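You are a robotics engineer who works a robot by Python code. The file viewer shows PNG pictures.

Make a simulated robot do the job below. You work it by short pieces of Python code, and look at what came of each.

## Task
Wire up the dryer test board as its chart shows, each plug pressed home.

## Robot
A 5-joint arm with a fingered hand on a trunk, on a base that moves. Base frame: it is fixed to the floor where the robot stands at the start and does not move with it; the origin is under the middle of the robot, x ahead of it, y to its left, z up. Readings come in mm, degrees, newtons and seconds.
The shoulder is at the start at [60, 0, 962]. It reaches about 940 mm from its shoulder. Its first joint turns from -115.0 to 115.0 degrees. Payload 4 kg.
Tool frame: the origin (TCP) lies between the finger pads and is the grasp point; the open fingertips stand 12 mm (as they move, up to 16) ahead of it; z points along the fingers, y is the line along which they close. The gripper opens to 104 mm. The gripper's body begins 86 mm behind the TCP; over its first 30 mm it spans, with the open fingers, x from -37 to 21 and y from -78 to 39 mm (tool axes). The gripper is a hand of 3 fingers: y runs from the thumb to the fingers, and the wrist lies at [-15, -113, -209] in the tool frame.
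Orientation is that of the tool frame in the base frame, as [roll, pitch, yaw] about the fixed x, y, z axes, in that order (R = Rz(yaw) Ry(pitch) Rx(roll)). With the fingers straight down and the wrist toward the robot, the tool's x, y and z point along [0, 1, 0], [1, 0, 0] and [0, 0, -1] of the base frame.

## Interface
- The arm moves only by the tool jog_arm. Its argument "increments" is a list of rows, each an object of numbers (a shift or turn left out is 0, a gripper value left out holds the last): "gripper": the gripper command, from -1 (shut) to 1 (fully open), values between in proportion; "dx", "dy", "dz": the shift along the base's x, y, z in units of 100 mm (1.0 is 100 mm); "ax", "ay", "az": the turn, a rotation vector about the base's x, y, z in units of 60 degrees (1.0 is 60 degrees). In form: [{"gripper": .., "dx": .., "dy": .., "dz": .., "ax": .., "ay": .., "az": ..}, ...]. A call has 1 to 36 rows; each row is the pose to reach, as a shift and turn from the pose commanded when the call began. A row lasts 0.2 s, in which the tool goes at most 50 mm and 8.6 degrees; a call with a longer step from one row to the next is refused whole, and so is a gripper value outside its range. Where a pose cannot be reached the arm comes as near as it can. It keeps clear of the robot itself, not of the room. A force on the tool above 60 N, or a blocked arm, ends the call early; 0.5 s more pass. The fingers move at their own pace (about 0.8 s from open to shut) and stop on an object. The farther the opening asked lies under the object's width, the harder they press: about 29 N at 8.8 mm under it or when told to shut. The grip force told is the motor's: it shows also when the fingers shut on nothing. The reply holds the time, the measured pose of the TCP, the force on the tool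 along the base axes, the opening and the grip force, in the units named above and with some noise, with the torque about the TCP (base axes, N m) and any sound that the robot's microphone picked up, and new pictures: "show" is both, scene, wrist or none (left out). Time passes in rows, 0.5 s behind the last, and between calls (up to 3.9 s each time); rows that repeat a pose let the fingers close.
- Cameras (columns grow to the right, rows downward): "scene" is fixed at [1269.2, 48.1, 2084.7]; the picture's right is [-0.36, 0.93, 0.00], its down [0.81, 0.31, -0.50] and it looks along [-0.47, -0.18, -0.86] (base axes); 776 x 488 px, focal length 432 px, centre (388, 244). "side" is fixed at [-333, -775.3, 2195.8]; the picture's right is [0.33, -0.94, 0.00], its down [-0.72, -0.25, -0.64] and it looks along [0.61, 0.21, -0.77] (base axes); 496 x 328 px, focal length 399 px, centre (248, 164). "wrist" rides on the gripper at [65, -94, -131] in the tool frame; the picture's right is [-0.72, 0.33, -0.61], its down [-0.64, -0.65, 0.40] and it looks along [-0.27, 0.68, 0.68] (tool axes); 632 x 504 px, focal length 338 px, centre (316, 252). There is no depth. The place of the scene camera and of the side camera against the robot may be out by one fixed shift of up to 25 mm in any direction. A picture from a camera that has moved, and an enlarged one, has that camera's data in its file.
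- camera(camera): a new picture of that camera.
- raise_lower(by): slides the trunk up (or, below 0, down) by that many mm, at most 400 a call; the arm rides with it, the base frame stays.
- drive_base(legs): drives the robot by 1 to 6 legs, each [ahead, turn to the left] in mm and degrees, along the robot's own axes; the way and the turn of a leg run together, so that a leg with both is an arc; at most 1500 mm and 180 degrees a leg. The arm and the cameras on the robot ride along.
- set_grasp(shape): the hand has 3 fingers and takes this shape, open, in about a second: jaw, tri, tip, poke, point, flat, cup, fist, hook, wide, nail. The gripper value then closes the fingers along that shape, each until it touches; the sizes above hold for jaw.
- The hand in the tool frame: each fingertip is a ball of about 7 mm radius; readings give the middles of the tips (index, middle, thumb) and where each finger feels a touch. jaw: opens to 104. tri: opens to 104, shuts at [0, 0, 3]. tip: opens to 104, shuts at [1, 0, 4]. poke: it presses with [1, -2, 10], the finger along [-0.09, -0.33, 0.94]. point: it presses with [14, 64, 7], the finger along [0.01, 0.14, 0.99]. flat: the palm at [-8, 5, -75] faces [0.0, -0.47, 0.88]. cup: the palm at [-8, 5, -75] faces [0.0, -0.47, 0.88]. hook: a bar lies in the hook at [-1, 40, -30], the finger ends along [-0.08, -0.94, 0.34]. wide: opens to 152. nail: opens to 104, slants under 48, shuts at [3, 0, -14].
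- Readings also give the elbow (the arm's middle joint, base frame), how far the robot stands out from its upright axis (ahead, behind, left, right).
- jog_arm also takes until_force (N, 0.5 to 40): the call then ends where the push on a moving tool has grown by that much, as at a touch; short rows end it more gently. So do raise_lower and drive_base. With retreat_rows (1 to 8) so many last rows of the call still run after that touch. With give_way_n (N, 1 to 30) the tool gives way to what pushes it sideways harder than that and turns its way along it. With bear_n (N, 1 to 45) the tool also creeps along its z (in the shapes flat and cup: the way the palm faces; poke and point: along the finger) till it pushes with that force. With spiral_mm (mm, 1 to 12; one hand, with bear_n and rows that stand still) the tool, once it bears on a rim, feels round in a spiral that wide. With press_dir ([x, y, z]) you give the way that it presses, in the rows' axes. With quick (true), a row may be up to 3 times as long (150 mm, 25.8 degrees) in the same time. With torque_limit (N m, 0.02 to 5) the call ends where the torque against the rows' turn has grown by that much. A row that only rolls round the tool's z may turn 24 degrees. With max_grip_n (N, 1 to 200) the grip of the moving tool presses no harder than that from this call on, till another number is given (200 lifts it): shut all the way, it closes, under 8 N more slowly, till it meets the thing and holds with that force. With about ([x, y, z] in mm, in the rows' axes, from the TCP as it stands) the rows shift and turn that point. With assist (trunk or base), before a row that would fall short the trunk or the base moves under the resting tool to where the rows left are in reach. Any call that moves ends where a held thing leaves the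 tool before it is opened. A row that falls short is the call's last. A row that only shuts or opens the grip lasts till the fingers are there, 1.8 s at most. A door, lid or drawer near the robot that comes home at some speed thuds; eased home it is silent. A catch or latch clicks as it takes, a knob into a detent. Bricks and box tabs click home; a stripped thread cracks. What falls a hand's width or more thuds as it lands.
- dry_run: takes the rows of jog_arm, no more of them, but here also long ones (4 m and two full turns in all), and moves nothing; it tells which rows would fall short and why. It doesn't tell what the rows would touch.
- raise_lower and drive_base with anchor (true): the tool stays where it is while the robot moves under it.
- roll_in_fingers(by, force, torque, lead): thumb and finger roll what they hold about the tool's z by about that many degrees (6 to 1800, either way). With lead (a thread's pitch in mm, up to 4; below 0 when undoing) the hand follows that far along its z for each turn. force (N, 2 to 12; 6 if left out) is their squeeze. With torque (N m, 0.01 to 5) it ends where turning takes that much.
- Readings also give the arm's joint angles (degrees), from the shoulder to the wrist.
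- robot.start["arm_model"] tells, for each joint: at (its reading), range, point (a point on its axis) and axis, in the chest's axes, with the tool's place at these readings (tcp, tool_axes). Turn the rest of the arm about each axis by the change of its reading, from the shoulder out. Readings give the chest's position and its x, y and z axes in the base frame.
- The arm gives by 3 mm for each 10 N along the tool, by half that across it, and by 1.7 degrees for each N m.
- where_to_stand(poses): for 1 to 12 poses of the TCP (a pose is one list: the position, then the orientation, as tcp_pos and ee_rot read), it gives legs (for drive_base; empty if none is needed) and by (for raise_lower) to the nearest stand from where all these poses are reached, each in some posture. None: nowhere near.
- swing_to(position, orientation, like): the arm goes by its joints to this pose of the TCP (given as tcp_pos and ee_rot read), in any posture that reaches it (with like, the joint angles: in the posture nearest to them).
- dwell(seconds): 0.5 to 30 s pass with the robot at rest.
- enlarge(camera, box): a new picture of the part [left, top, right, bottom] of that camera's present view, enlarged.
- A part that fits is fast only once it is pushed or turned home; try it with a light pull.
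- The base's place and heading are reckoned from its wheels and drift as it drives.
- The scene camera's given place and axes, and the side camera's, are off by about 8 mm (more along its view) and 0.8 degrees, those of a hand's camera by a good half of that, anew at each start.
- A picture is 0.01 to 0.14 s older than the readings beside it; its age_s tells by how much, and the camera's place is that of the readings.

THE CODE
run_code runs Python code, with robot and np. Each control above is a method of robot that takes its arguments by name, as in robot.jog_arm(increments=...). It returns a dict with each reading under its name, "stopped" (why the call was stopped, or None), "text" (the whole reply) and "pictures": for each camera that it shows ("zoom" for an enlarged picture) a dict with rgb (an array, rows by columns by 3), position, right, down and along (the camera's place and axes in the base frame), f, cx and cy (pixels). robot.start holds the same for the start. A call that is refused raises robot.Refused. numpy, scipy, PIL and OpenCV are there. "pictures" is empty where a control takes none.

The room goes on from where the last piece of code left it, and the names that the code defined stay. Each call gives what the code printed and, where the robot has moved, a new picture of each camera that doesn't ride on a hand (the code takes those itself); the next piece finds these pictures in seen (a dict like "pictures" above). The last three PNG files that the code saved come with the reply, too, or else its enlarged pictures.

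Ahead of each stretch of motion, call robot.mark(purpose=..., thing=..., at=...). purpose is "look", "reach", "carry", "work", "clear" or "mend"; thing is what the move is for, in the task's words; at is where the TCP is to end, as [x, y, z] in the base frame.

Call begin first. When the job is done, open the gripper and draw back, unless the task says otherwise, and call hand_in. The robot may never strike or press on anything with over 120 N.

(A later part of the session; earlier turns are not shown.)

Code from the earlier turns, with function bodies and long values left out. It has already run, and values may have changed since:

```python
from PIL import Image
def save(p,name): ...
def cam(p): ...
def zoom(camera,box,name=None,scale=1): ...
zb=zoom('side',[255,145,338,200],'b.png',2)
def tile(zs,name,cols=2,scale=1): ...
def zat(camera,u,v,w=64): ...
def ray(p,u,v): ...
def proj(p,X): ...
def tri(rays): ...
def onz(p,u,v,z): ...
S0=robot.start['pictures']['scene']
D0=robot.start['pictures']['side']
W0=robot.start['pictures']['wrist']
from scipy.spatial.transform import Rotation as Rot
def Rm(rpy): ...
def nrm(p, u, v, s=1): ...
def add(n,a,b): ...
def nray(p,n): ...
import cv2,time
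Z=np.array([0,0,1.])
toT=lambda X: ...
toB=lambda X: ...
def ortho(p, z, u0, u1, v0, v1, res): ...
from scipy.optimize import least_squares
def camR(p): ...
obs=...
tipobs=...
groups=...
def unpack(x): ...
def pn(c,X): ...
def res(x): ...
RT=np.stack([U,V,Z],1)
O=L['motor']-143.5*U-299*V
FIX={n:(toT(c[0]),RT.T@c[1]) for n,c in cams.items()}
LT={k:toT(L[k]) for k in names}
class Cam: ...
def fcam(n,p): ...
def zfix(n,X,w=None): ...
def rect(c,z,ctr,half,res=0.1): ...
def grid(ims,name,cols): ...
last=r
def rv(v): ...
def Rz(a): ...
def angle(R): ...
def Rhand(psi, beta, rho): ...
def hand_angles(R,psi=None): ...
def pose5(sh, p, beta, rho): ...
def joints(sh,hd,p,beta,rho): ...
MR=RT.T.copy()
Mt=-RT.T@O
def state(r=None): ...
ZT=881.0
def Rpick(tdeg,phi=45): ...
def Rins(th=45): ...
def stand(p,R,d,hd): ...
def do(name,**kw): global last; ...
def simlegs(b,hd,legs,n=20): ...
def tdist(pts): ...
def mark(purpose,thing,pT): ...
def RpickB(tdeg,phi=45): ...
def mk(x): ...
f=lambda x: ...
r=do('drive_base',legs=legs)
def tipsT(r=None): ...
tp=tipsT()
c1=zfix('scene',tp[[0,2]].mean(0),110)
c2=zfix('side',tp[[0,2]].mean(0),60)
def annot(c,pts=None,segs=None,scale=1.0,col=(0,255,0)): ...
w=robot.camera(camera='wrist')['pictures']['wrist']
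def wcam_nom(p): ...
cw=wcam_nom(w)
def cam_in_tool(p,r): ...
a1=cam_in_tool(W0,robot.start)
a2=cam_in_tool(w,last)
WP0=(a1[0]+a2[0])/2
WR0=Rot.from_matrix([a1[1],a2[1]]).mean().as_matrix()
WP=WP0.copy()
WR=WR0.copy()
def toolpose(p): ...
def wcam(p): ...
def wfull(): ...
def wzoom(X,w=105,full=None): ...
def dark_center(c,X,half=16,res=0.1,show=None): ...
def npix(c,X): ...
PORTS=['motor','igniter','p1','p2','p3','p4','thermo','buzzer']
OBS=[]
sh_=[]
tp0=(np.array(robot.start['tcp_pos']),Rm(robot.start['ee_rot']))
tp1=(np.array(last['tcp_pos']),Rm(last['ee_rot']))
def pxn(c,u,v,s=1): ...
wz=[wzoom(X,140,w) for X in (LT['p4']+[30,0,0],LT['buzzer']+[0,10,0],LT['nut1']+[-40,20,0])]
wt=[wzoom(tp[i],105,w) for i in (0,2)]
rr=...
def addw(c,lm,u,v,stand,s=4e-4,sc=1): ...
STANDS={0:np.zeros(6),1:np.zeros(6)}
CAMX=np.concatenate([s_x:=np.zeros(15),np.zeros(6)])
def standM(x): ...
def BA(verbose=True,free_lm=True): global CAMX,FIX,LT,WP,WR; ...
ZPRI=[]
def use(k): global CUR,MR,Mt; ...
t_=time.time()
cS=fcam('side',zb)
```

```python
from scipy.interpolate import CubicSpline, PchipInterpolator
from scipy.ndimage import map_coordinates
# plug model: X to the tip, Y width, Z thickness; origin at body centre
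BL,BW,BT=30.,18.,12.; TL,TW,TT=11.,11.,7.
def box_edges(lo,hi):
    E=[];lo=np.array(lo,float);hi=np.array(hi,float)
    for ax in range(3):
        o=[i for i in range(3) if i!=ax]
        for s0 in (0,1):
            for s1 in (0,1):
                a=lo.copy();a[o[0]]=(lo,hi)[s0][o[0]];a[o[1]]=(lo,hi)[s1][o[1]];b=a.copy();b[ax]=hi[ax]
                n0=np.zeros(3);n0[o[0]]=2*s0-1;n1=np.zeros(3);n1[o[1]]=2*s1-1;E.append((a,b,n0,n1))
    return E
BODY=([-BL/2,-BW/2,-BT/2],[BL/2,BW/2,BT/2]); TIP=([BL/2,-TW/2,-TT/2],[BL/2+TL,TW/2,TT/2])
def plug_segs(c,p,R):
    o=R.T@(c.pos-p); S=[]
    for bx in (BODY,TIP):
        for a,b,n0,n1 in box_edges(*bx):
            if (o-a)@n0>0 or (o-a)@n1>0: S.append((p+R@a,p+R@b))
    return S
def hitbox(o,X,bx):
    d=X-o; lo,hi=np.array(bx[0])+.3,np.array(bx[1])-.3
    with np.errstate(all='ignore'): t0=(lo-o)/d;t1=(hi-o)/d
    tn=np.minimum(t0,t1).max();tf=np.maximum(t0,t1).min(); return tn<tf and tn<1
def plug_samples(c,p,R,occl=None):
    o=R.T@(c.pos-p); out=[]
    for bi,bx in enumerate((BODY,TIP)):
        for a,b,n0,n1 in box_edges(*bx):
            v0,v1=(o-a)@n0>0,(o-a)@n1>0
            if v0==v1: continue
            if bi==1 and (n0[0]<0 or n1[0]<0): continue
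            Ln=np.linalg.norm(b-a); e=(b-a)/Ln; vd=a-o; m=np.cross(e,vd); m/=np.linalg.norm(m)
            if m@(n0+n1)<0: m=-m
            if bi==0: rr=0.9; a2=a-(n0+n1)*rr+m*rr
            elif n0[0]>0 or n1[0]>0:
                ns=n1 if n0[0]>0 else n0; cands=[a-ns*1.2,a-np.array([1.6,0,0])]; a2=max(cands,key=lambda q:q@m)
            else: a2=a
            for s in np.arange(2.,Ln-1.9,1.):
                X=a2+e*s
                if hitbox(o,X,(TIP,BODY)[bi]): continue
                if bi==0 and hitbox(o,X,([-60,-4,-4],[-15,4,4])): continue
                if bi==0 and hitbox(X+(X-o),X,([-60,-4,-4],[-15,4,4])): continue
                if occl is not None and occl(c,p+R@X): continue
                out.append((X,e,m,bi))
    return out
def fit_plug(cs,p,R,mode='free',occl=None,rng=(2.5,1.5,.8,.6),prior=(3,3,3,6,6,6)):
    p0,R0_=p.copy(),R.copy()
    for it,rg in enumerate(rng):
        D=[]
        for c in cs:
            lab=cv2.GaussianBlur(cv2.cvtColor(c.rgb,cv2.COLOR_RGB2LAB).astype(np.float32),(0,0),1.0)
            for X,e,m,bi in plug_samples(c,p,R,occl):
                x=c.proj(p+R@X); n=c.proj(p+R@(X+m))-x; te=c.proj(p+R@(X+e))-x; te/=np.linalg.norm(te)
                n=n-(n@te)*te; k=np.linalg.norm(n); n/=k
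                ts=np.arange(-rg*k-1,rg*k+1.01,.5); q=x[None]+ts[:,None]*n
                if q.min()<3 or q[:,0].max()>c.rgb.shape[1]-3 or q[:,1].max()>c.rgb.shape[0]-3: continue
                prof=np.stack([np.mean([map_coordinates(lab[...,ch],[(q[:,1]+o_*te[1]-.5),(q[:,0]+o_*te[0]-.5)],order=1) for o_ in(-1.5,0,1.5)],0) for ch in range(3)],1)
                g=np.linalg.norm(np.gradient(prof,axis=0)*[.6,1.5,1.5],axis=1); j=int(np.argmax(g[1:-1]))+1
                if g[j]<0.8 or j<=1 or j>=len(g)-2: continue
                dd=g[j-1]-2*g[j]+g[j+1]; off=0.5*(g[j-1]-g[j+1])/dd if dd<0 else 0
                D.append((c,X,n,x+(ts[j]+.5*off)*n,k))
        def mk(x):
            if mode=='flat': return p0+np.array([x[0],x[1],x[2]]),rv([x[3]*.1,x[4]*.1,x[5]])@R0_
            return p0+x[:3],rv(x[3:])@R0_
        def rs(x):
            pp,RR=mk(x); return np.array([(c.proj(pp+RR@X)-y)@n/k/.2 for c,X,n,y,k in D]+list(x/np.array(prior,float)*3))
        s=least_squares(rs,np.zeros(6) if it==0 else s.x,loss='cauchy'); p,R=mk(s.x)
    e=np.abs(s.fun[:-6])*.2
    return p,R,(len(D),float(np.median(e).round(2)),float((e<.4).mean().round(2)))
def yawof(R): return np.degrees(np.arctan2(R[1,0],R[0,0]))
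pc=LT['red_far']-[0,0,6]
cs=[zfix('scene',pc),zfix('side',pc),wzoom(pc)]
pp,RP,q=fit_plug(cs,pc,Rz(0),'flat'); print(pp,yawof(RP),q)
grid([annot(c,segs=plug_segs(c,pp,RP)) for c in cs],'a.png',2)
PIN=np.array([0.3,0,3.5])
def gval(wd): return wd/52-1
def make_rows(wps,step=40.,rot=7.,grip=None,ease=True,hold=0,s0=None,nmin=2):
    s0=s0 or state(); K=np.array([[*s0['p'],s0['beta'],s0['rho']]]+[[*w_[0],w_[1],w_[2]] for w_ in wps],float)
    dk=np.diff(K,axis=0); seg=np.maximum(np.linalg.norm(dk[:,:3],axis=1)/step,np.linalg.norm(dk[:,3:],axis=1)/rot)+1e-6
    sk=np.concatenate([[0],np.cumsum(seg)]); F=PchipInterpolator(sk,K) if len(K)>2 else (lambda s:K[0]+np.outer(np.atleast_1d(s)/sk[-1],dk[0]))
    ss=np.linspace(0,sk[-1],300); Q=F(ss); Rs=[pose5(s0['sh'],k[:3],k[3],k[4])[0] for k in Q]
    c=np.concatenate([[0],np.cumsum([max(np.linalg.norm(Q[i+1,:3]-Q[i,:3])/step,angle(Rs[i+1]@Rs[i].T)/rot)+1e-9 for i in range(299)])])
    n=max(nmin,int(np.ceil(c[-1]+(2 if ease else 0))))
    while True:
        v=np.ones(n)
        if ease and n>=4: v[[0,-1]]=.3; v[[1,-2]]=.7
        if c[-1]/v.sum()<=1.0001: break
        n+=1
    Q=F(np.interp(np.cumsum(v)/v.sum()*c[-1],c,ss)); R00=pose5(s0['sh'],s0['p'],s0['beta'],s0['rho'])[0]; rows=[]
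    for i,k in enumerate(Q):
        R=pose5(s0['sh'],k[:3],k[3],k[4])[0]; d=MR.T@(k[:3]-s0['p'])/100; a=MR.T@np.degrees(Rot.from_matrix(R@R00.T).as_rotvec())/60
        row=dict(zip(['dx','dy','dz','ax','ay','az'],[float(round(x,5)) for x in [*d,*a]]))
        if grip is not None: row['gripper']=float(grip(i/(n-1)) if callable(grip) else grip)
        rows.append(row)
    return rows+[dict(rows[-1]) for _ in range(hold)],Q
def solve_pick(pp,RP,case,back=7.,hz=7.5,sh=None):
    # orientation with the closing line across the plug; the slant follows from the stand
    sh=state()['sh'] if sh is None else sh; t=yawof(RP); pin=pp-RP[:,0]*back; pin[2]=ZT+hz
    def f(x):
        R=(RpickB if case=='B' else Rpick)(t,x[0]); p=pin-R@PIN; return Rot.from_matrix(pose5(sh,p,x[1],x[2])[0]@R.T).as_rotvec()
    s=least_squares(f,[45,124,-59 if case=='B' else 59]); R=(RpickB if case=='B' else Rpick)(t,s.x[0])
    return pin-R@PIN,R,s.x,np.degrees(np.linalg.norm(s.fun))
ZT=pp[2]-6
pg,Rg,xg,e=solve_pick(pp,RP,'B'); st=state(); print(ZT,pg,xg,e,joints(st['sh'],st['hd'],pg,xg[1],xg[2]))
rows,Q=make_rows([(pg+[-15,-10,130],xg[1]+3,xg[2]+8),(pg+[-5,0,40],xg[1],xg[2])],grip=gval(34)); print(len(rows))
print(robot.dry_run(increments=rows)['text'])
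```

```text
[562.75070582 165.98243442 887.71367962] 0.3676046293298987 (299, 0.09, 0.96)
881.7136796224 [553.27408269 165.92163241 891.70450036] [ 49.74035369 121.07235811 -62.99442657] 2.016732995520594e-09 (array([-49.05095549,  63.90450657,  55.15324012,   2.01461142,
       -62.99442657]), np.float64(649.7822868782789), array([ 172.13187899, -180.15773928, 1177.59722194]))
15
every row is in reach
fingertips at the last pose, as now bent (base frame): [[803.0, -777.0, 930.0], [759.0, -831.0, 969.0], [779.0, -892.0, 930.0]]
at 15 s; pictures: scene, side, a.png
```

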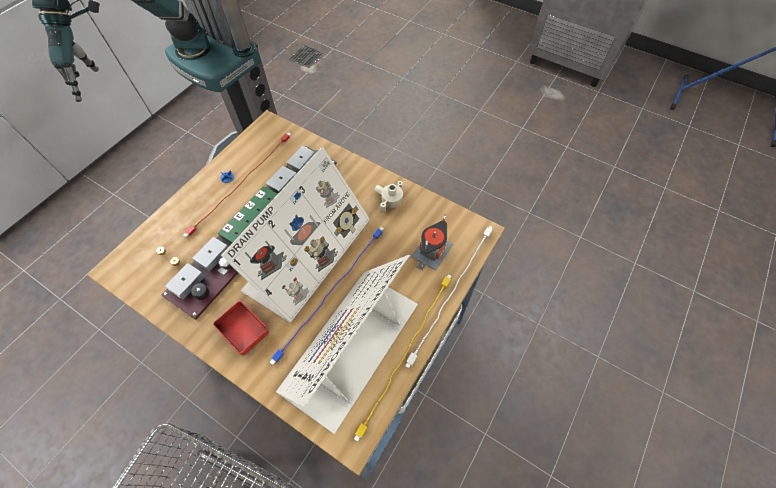

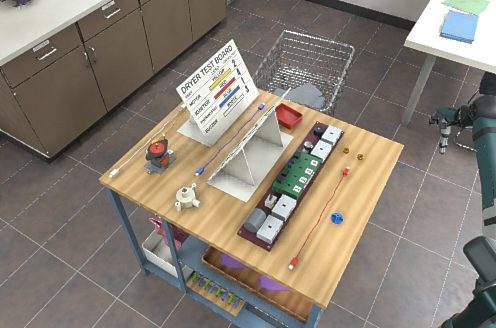

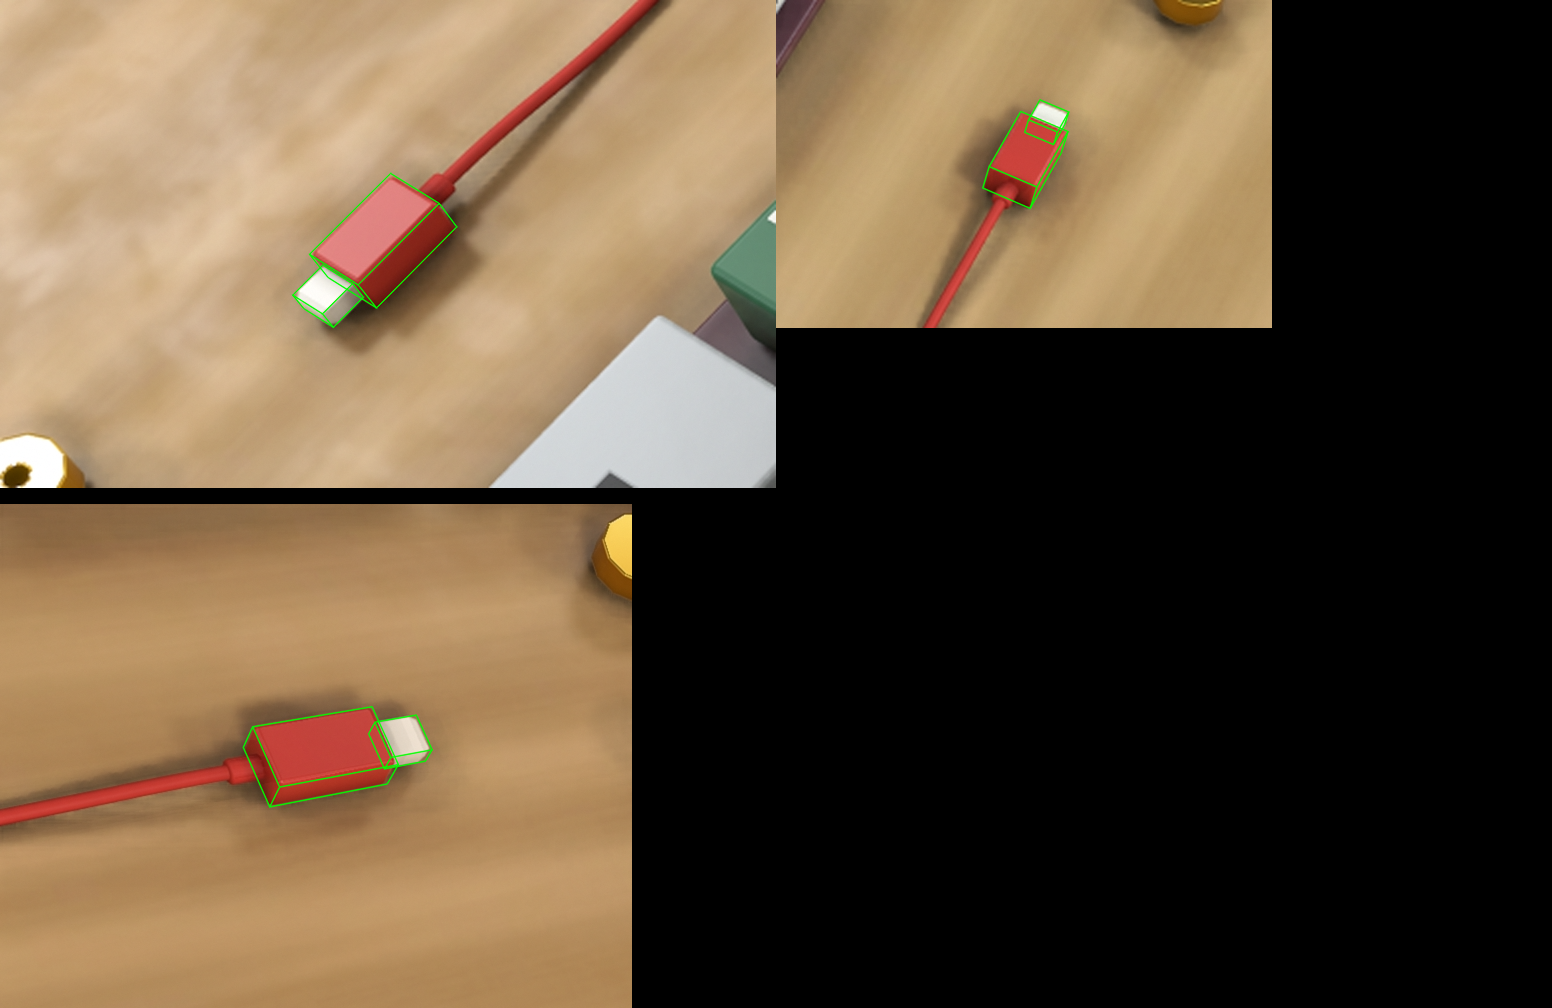

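```python
mark('reach','red lead plug',pg)
r=do('jog_arm',increments=rows); print(r['text']); st=state(); print(st['p'],st['beta'],st['rho'],pg+[-5,0,40])
w=wfull(); print(cam_in_tool(w,last)[0]); cw=wcam(w); tp=tipsT()
Image.fromarray(annot(cw,np.array([LT[k] for k in LT]+list(tp)),scale=2)).save('b.png')
c1=zfix('scene',pp+[-10,0,25],90); c2=zfix('side',pp+[-10,0,25],60)
grid([annot(c1,tp),annot(c2,tp,scale=1.5)],'a.png',2); print(c1.proj(tp),c2.proj(tp)*1.5)
```

```text
time: 18.6
tcp_pos: [789.5, -835.1, 931.9]
ee_rot: [179.9, 49.8, 168.1]
wrist_force: [0.2, -0.3, -0.1]
moment: [-0.01, -0.02, 0.0]
grip_width: 34.7
finger_force: 0.1
shape: tip
fingertips: [[-0.1, 24.2, 3.7], [-8.8, -4.0, -46.7], [-0.8, -24.4, 2.7]]
joint angles: [-49.2, 59.0, 0.0, 57.8, 0.0, 4.3, -63.0]
elbow: [340.1, -1096.8, 1203.2]
joints allow a turn about the tool's z of: [0.0, 0.0]
trunk travel left (down, up): [-575.0, 415.0]
robot x, y, heading: [18.9, -1247.6, -16.2]
stands out: [638.0, 286.0, 659.0, 326.0]
chest position: [20.9, -1246.5, 1061.7]
chest axes: [[0.9593, -0.2825, 0.0], [0.2825, 0.9593, -0.0002], [0.0, 0.0002, 1.0]]
[547.62531811 162.99847635 931.89139373] 120.9861627519767 -63.013362097699954 [548.27408269 165.92163241 931.70450036]
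[  65.5202722   -92.43694391 -131.29967758]
[[414.10439792 239.2144261 ]
 [380.68108057  83.14899096]
 [318.97583312 179.29869887]] [[323.83337416 191.18421368]
 [390.83155721 214.40425706]
 [463.16349379 248.03338904]]
at 19 s; pictures: scene, side, b.png, a.png
```

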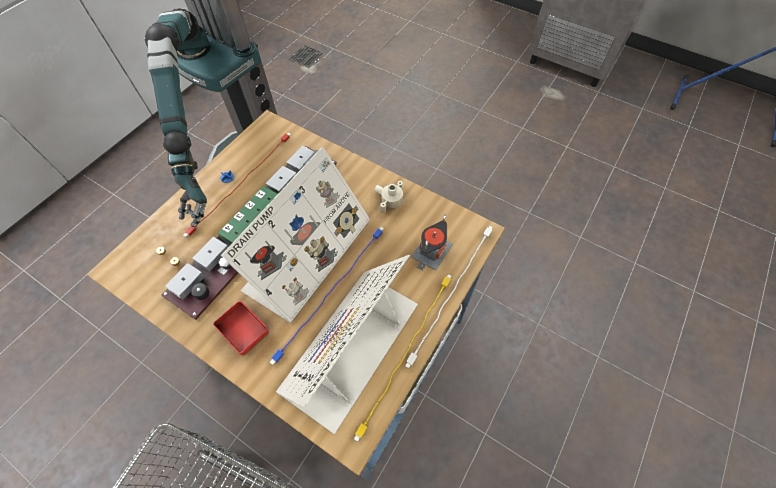

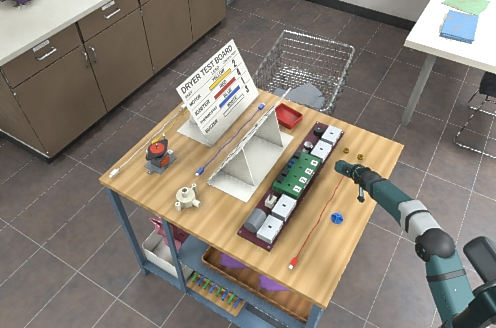

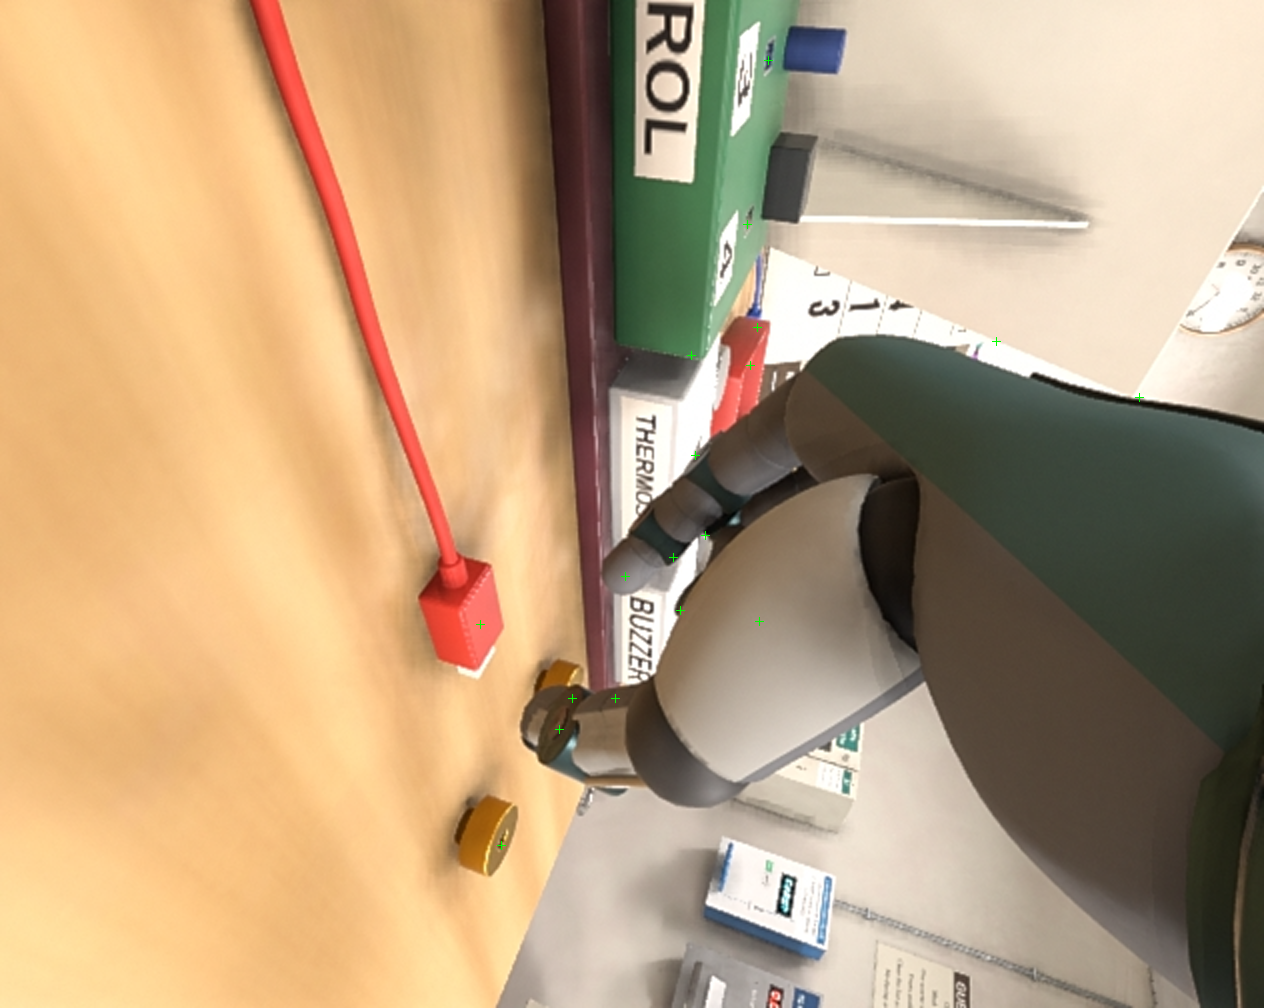

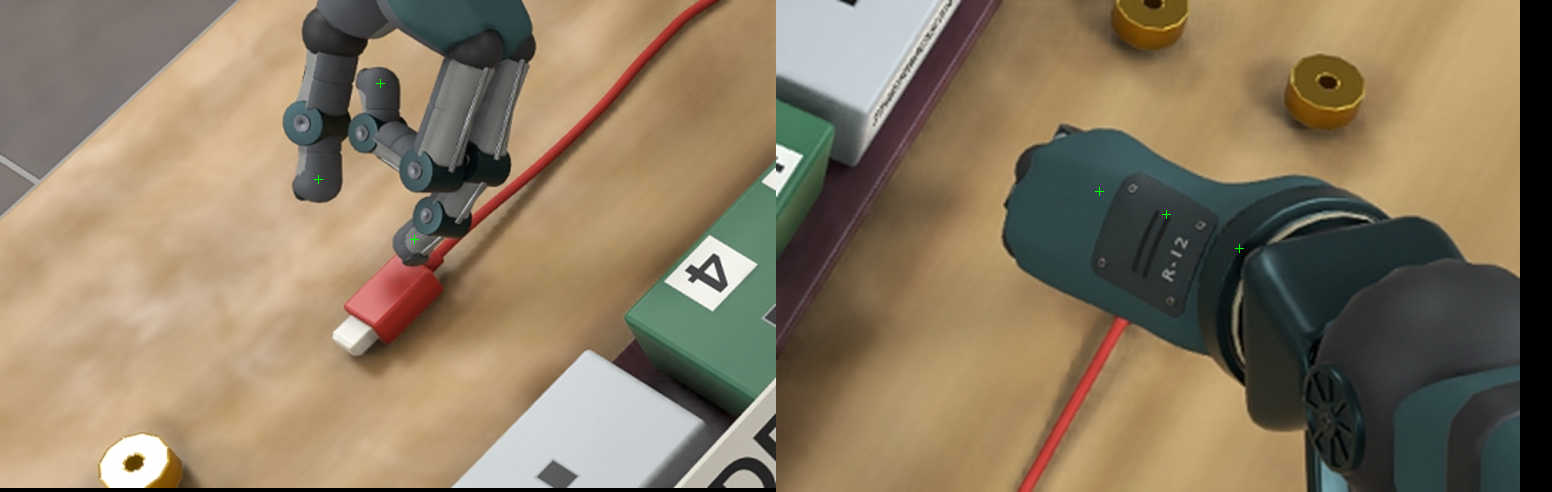

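```python
WP0n=np.array([65.,-94,-131])
def wcam_tcp(p,r=None):
    s=state(r); return Cam(s['p']+s['R']@WP,s['R']@WR,p)
cz=wzoom(pp,105,w)
for nm,c in (('pic',cz),('tcp',wcam_tcp(cz.p))):
    p2,R2,q=fit_plug([c],pp,RP,'flat',prior=(5,5,5,3,3,3)); print(nm,(p2-pp).round(2),yawof(R2),q)
cn=wzoom(LT['nut1'],105,w); cp=wzoom(LT['p4']+[-20,-15,0],160,w); ct=wzoom(tp[0],105,w)
grid([annot(cz,segs=plug_segs(cz,pp,RP)),annot(cn,LT['nut1']),annot(cp,np.array([LT['p3'],LT['p4']])),annot(ct,tp)],'a.png',2)
print(cn.proj(LT['nut1']),cp.proj(LT['p3']),cp.proj(LT['p4']),ct.proj(tp))
c1=zfix('scene',tp[[0,2]].mean(0)+[0,0,10],64); Image.fromarray(annot(c1,tp,scale=2)).save('b.png'); print(c1.proj(tp)*2)
```

```text
pic [-7.09 -2.07  2.96] 1.1754312557736433 (103, 0.07, 0.74)
tcp [-8.19 -3.32  3.78] 1.339531092938443 (95, 0.04, 0.87)
[317.10779049 252.4178264 ] [359.89125287  14.98439777] [319.55479187 338.73139731] [[318.48032576 251.77691514]
 [719.64897204 387.2829644 ]
 [119.96461448 711.46879246]]
[[946.72576798 607.90462978]
 [852.05500378 165.85293705]
 [677.27633441 438.19473457]]
at 19 s; pictures: a.png, b.png
```

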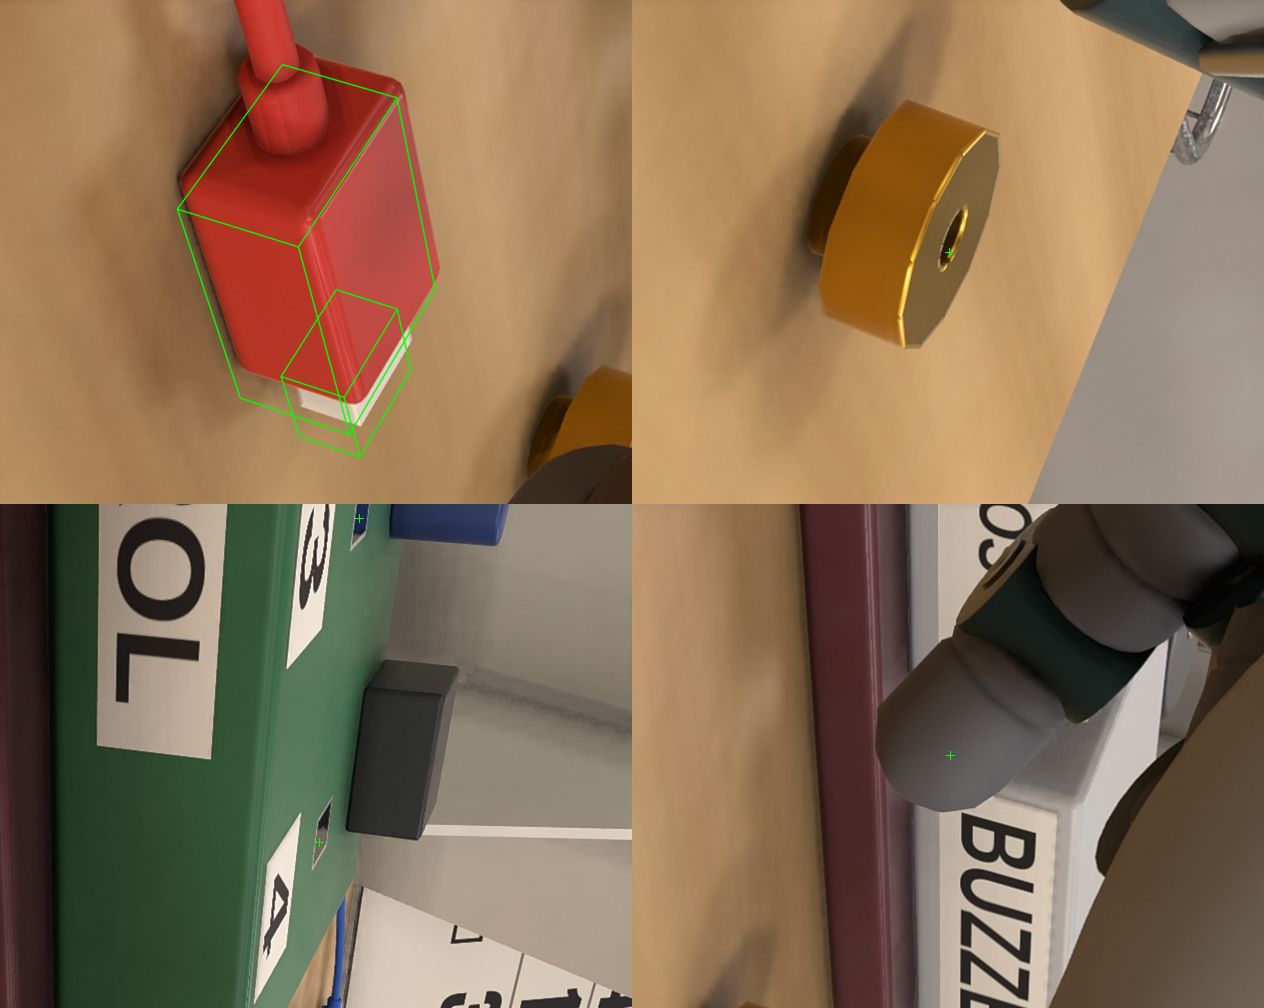

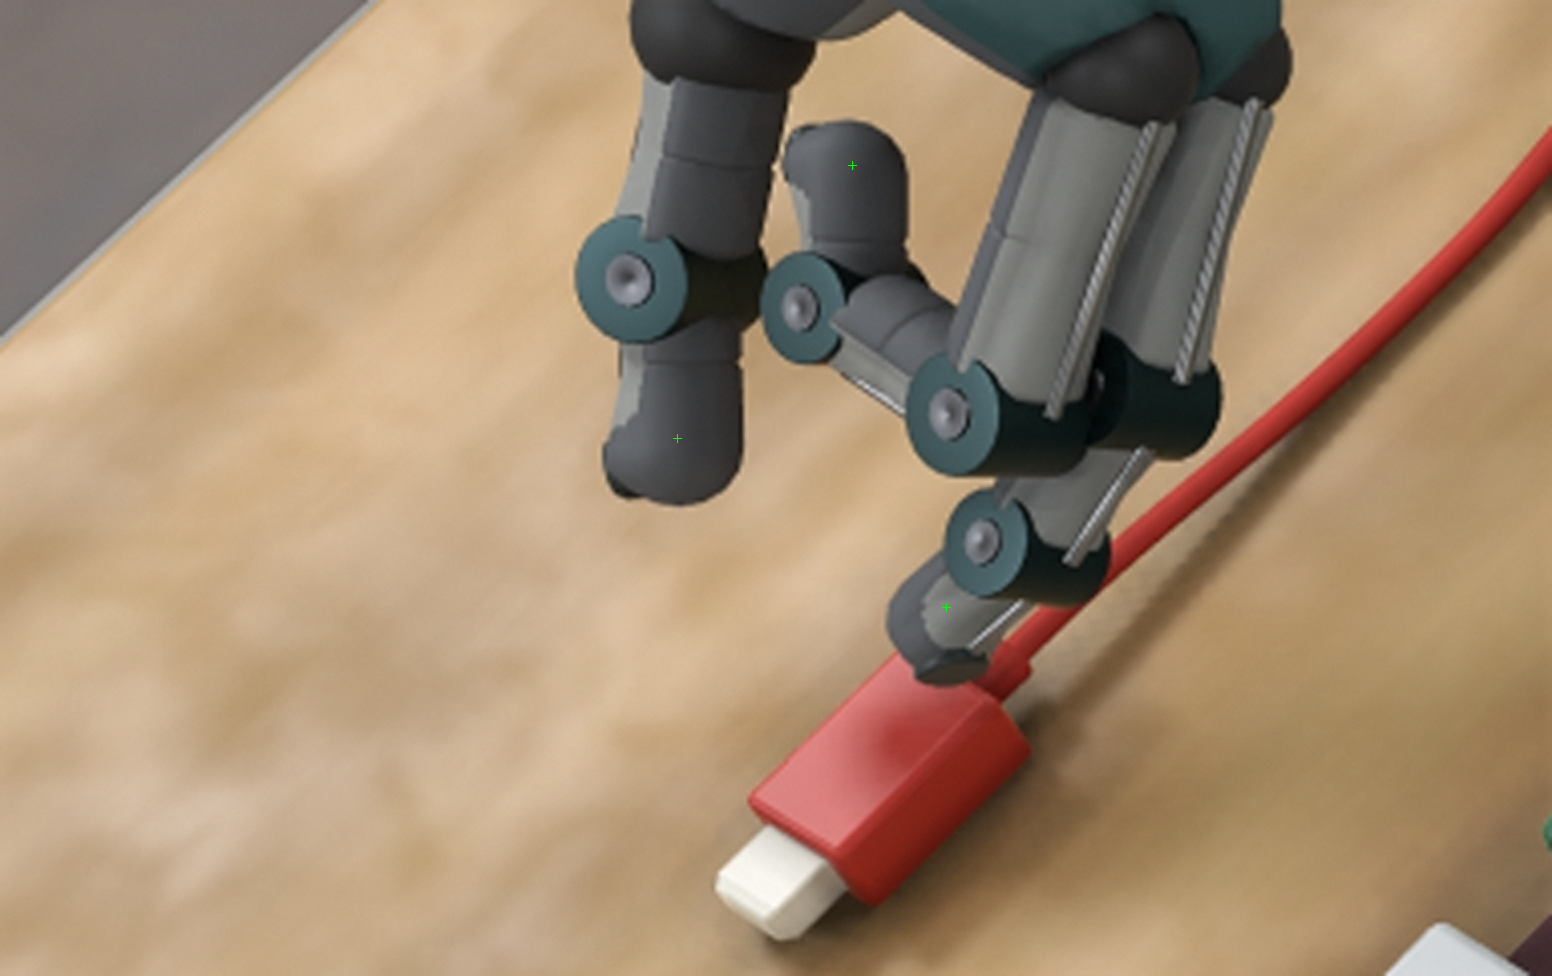

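```python
def tcppose(r=None):
    r=r or last; return (np.array(r['tcp_pos']),Rm(r['ee_rot']))
for o in OBS:
    if o['cam']=='wrist' and 'pose' in o: o['pic']=o['pose']; o['tcp']=tp1
def addw(c,lm,u,v,s=4e-4,sc=1):
    OBS.append(dict(cam='wrist',lm=lm,pose=tcppose(),tcp=tcppose(),pic=toolpose(c.p),stand=CUR,n=pxn(c,u,v,sc),s=s))
addw(cn,'nut1',954-632,238,1e-3); addw(cp,'p4',322.5,832.5-504,1e-3)
p2,R2,q=fit_plug([cz],pp,RP,'flat',prior=(5,5,5,3,3,3))
LT['redc']=pp.copy(); addw(cz,'redc',*cz.proj(p2),1e-3)
for c,n in zip(cs[:2],('scene','side')): OBS.append(dict(cam=n,lm='redc',n=npix(c,pp),s=1e-4))
OBS.append(dict(cam='wrist',lm='redc',pose=tp1,tcp=tp1,pic=toolpose(cs[2].p),stand=1,n=npix(cs[2],pp),s=4e-4))
OBS.append(dict(cam='wrist',tool=np.array(last['fingertips'][0]),n=pxn(ct,945-632,742-504),s=3e-3))
for i,uv in [(0,(941,616)),(1,(847,181)),(2,(680,442))]:
    OBS.append(dict(cam='scene',tool=np.array(last['fingertips'][i]),pose=tcppose(),stand=1,n=pxn(c1,*uv,2),s=6e-4 if i!=1 else 2e-3))
for mode in('pic','tcp'):
    for o in OBS:
        if mode in o: o['pose']=o[mode]
    print(mode); BA()
use(1); print(LT['redc'],state()['p'])
```

```text
pic
cost 20.3 cams [ 1.39  0.73  4.05 -0.19 -0.17 -0.12  0.43 -0.97 -7.99 -0.29 -0.48  0.12
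  5.45 -0.7  -9.66] 
wrist [-3.88 -0.09 -3.51  0.04  0.01 -0.37] sd [0.55 0.48 0.58 0.07 0.08 0.12]
stand 0 [-1.65 -0.48  0.09  0.01  0.   -0.09]
stand 1 [ 2.25e+00  1.22e+01 -6.00e-02 -1.00e-02 -0.00e+00  4.20e-01]
{'motor': [143.5, 299.0, 922.6], 'igniter': [253.8, 299.1, 922.7], 'p1': [346.0, 326.0, 928.6], 'p2': [398.1, 326.0, 928.6], 'p3': [450.2, 326.0, 928.6], 'p4': [502.4, 326.1, 928.6], 'thermo': [594.4, 299.0, 922.7], 'buzzer': [704.8, 299.0, 922.7], 'red_far': [562.3, 166.1, 893.5]}
tcp
cost 18.3 cams [ -1.09  -0.19   3.73  -0.2   -0.19  -0.1    2.84  -0.12  -8.2   -0.31
  -0.46   0.12   5.09  -0.92 -11.28] 
wrist [-3.76  0.81 -3.19  0.16 -0.05 -0.38] sd [0.55 0.46 0.57 0.07 0.08 0.12]
stand 0 [-1.65 -2.88  0.08  0.01  0.   -0.09]
stand 1 [ 0.86 13.09 -0.05 -0.    0.    0.44]
{'motor': [143.5, 299.0, 923.2], 'igniter': [253.5, 299.1, 923.2], 'p1': [345.5, 326.0, 929.1], 'p2': [397.4, 326.0, 929.1], 'p3': [449.4, 326.0, 929.1], 'p4': [501.5, 326.0, 929.1], 'thermo': [593.3, 299.0, 923.2], 'buzzer': [703.4, 299.0, 923.2], 'red_far': [561.4, 166.4, 894.1]}
[562.14171629 166.17765735 888.42861428] [547.756243   163.07802148 931.85551261]
at 19 s; pictures: none, as the robot has not moved
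```

```python
pp=LT['redc'].copy(); ZT=pp[2]-6
def rows_to(K,grip=None,s0=None):
    s0=s0 or state(); R00=pose5(s0['sh'],s0['p'],s0['beta'],s0['rho'])[0]; rows=[]
    for i,k in enumerate(K):
        R=pose5(s0['sh'],k[0],k[1],k[2])[0]; d=MR.T@(k[0]-s0['p'])/100; a=MR.T@np.degrees(Rot.from_matrix(R@R00.T).as_rotvec())/60
        row=dict(zip(['dx','dy','dz','ax','ay','az'],[float(round(x,5)) for x in [*d,*a]]))
        if grip is not None: row['gripper']=float(grip)
        rows.append(row)
    return rows
PIN=np.array([-0.3,0,3.3])
pg,Rg,xg,e=solve_pick(pp,RP,'B',back=6,hz=6.); print(pg,xg)
K=[(pg+[0,0,h],xg[1],xg[2]) for h in (22,12,7,5,4,3,2.2,1.4,0.7,0)]
r=do('jog_arm',increments=rows_to(K),until_force=2.5); print(r['text']); st=state(); tp=tipsT(); print(st['p'],pg,tp.round(1),ZT)
c1=zfix('scene',pp,64); cz=wzoom(pp,130); grid([annot(c1,tp),annot(cz,tp)],'a.png',2)
```

```text
[553.41569458 166.1216712  890.31188528] [ 50.17070917 120.76565902 -63.34633161]
time: 21.7
tcp_pos: [796.5, -832.2, 889.3]
ee_rot: [179.7, 50.2, 167.8]
wrist_force: [0.6, 0.3, 0.7]
moment: [0.01, 0.0, 0.02]
grip_width: 34.7
finger_force: 0.0
shape: tip
fingertips: [[-0.1, 24.2, 3.7], [-8.8, -4.0, -46.7], [-0.8, -24.4, 2.7]]
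touch: [[3.7, 25.3, 11.9], -, [2.3, -27.9, 12.4]]
joint angles: [-49.2, 64.2, 0.0, 55.1, 0.0, 1.4, -63.1]
elbow: [349.5, -1088.5, 1177.8]
joints allow a turn about the tool's z of: [0.0, 0.0]
trunk travel left (down, up): [-575.0, 415.0]
robot x, y, heading: [18.9, -1247.6, -16.2]
stands out: [644.0, 286.0, 664.0, 326.0]
chest position: [20.9, -1246.5, 1061.7]
chest axes: [[0.9593, -0.2825, 0.0001], [0.2825, 0.9593, -0.0002], [0.0, 0.0002, 1.0]]
[553.98826862 167.38393737 889.2551494 ] [553.41569458 166.1216712  890.31188528] [[556.8 191.6 887. ]
 [523.8 163.2 925.9]
 [556.7 143.  888.1]] 882.4286142825158
at 22 s; pictures: scene, side, a.png
```

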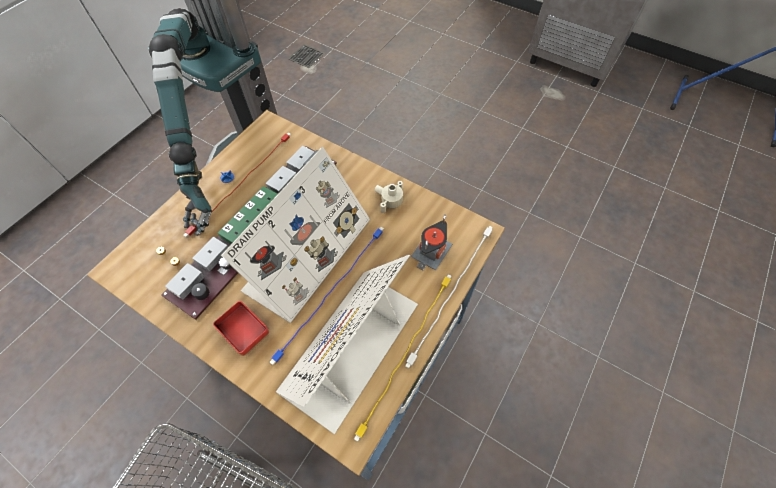

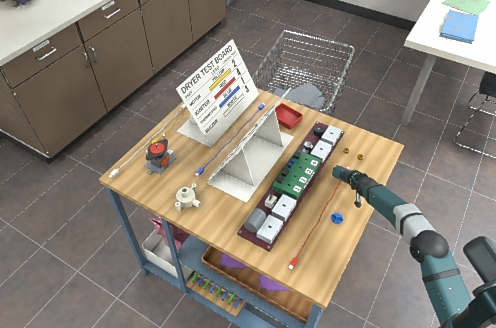

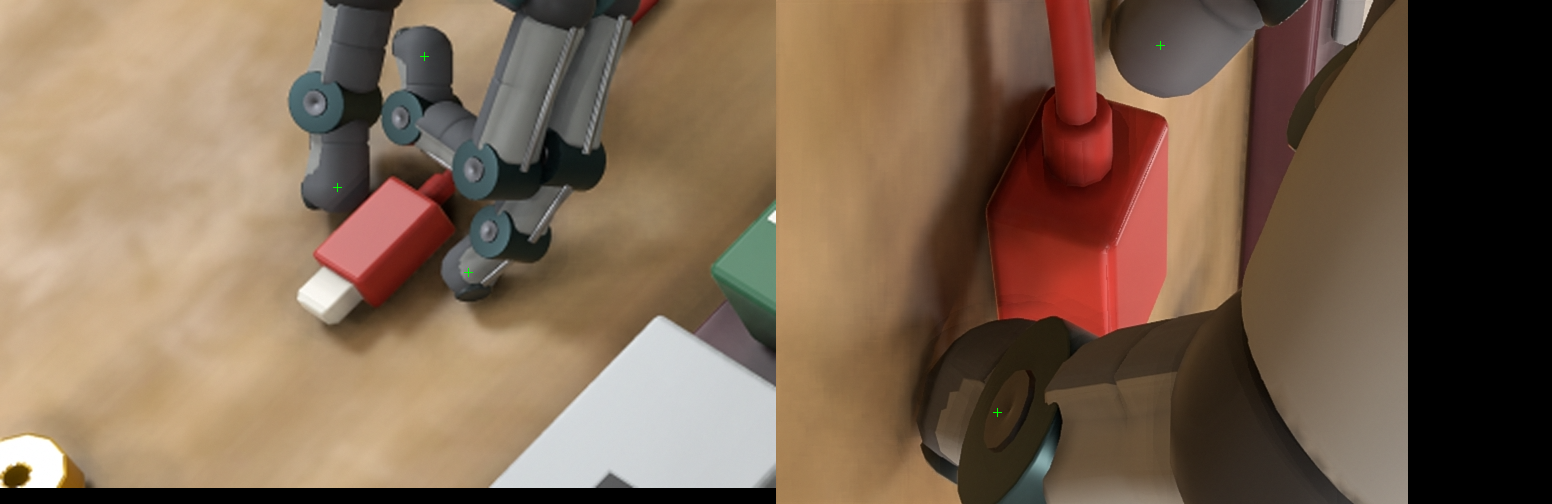

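```python
r=do('jog_arm',increments=[dict(gripper=-1.)]*2); print(r['text']); st=state(); tp=tipsT(); print(st['p'],tp.round(1))
c1=zfix('scene',pp,64); cz=wzoom(pp,130); grid([annot(c1,tp),annot(cz,tp)],'a.png',2)
```

```text
time: 22.6
tcp_pos: [795.6, -830.1, 891.2]
ee_rot: [179.5, 50.2, 167.7]
wrist_force: [-0.5, -0.1, 3.1]
mean force: [0.11, 0.07, 2.48]
moment: [0.03, -0.05, 0.04]
grip_width: 7.8
finger_force: 9.8
shape: tip
fingertips: [[0.0, 13.9, 5.3], [-8.8, -4.0, -46.7], [0.4, -16.6, 3.3]]
touch: [[2.2, 14.5, 10.1], -, [0.9, -10.6, 4.3]]
joint angles: [-49.2, 64.1, 0.0, 55.2, 0.0, 1.3, -63.1]
elbow: [348.1, -1089.5, 1176.4]
joints allow a turn about the tool's z of: [0.0, 0.0]
trunk travel left (down, up): [-575.0, 415.0]
robot x, y, heading: [18.9, -1247.6, -16.2]
stands out: [643.0, 286.0, 658.0, 326.0]
chest position: [21.8, -1246.7, 1061.8]
chest axes: [[0.9593, -0.2824, 0.0003], [0.2824, 0.9593, -0.0001], [-0.0002, 0.0002, 1.0]]
[552.66616783 169.24742541 891.15500778] [[556.7 183.2 887.8]
 [522.4 164.9 927.8]
 [555.  152.7 888.6]]
at 23 s; pictures: scene, side, a.png
```

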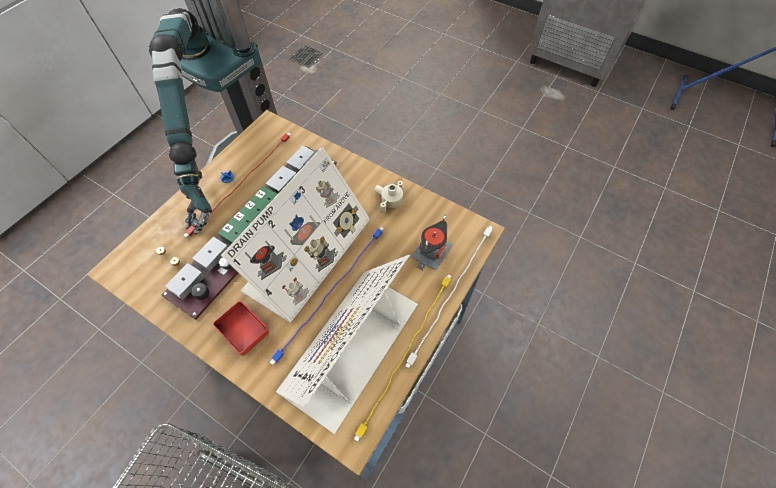

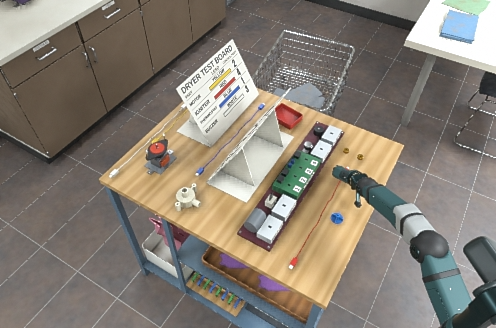

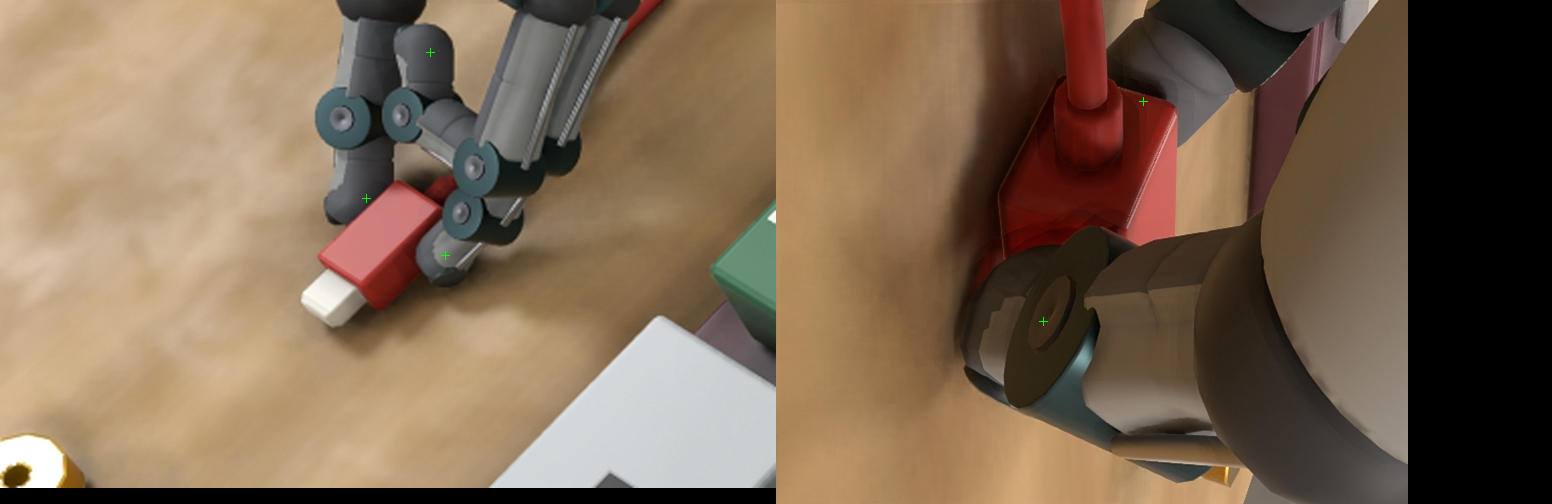

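```python
mark('carry','red lead plug',LT['p4']+[0,0,22])
st=state(); PH=(st['R'].T@(pp+[0,1.5,0]-st['p']),st['R'].T@RP)
rows,Q=make_rows([(st['p']+[0,0,45],st['beta'],st['rho'])],step=15)
r=do('jog_arm',increments=rows); print(r['text']); st=state(); tp=tipsT()
pe,Re=st['p']+st['R']@PH[0],st['R']@PH[1]
wcam=lambda p: wcam_tcp(p)
c1=zfix('scene',pe,64); cz=wzoom(pe,130); grid([annot(c1,tp,plug_segs(c1,pe,Re)),annot(cz,tp,plug_segs(cz,pe,Re))],'a.png',2)
```

```text
time: 24.2
tcp_pos: [796.3, -830.8, 934.7]
ee_rot: [179.8, 50.2, 168.0]
wrist_force: [0.4, 0.5, -0.3]
moment: [-0.01, -0.02, -0.03]
grip_width: 11.5
finger_force: 12.8
shape: tip
fingertips: [[-0.2, 11.8, 4.5], [-9.0, -1.6, -58.6], [0.1, -15.4, 3.3]]
touch: [[0.0, 8.5, 3.8], -, [0.3, -10.3, 3.2]]
joint angles: [-49.2, 60.2, 0.0, 55.2, 0.0, 5.3, -63.1]
elbow: [344.4, -1094.2, 1200.7]
joints allow a turn about the tool's z of: [0.0, 0.0]
trunk travel left (down, up): [-575.0, 415.0]
robot x, y, heading: [18.9, -1247.6, -16.2]
stands out: [643.0, 286.0, 655.0, 326.0]
chest position: [22.1, -1246.7, 1061.8]
chest axes: [[0.9593, -0.2825, 0.0], [0.2825, 0.9593, -0.0002], [0.0, 0.0002, 1.0]]
at 24 s; pictures: scene, side, a.png
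```

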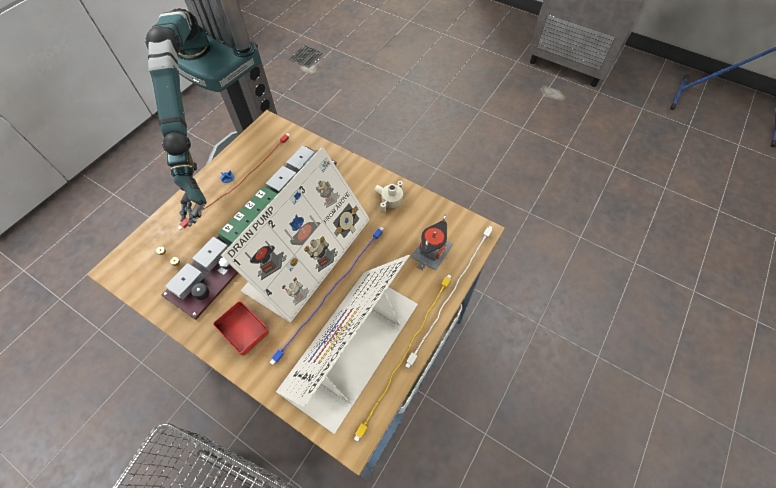

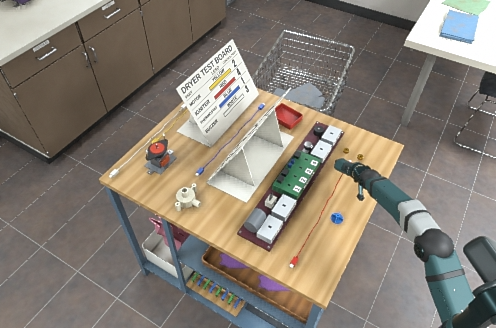

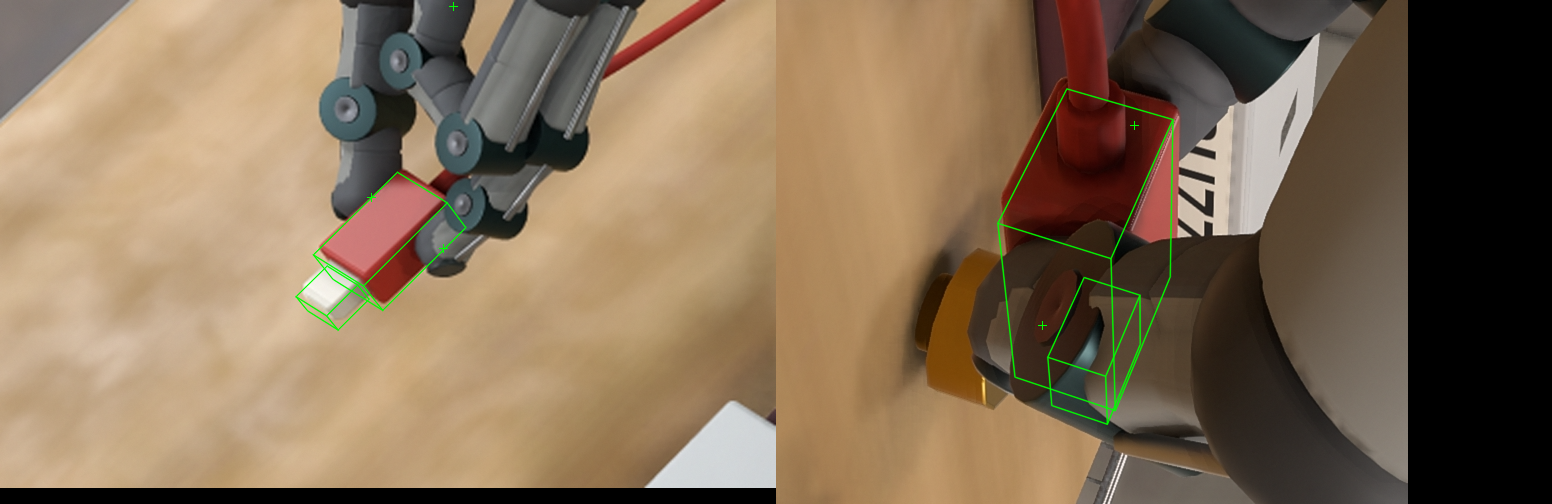

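```python
def Rtarget(case):
    X=-Z; Y=np.array([0,1.,0]) if case=='B' else np.array([0,-1.,0]); return np.stack([X,Y,np.cross(X,Y)],1)
Ri=Rtarget('B')@PH[1].T; ai=hand_angles(Ri); print(ai)
st=state()
rows,Q=make_rows([(np.array([525,168,1000.]),st['beta']+3,-40),(np.array([470,170,1070.]),ai[1],ai[2])],step=25,rot=7.5); print(len(rows))
print(robot.dry_run(increments=rows)['text'])
r=do('jog_arm',increments=rows); print(r['text']); st=state(); tp=tipsT()
def held():
    s=state(); return s['p']+s['R']@PH[0],s['R']@PH[1]
pe,Re=held()
c1=zfix('scene',pe,64); c2=zfix('side',pe,42); cz=wzoom(pe,130); grid([annot(c,tp,plug_segs(c,pe,Re),scale=s_) for c,s_ in((c1,1),(c2,1.5),(cz,1))],'a.png',2)
```

```text
(np.float64(129.79437304749086), np.float64(128.2488534989574), np.float64(53.798562350388984))
18
every row is in reach
fingertips at the last pose, as now bent (base frame): [[727.0, -811.0, 1067.0], [707.0, -856.0, 1110.0], [700.0, -809.0, 1068.0]]
time: 28.2
tcp_pos: [713.0, -812.7, 1070.3]
ee_rot: [180.0, -39.3, 82.5]
wrist_force: [0.2, 0.3, -0.5]
moment: [-0.02, -0.03, -0.02]
grip_width: 11.8
finger_force: 13.0
shape: tip
fingertips: [[-0.2, 11.8, 4.5], [-9.0, -1.6, -58.6], [-1.2, -14.7, 3.0]]
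touch: [[0.5, 8.0, 4.6], -, [-1.2, -9.4, 3.8]]
joint angles: [-49.0, 40.7, 0.0, 67.2, 0.0, 20.2, 53.8]
elbow: [287.7, -1127.2, 1295.2]
joints allow a turn about the tool's z of: [0.0, 0.0]
trunk travel left (down, up): [-575.0, 415.0]
robot x, y, heading: [18.9, -1247.6, -16.2]
stands out: [595.0, 286.0, 629.0, 326.0]
chest position: [22.1, -1246.7, 1061.8]
chest axes: [[0.9593, -0.2825, 0.0], [0.2825, 0.9593, -0.0002], [0.0001, 0.0002, 1.0]]
at 28 s; pictures: scene, side, a.png
```

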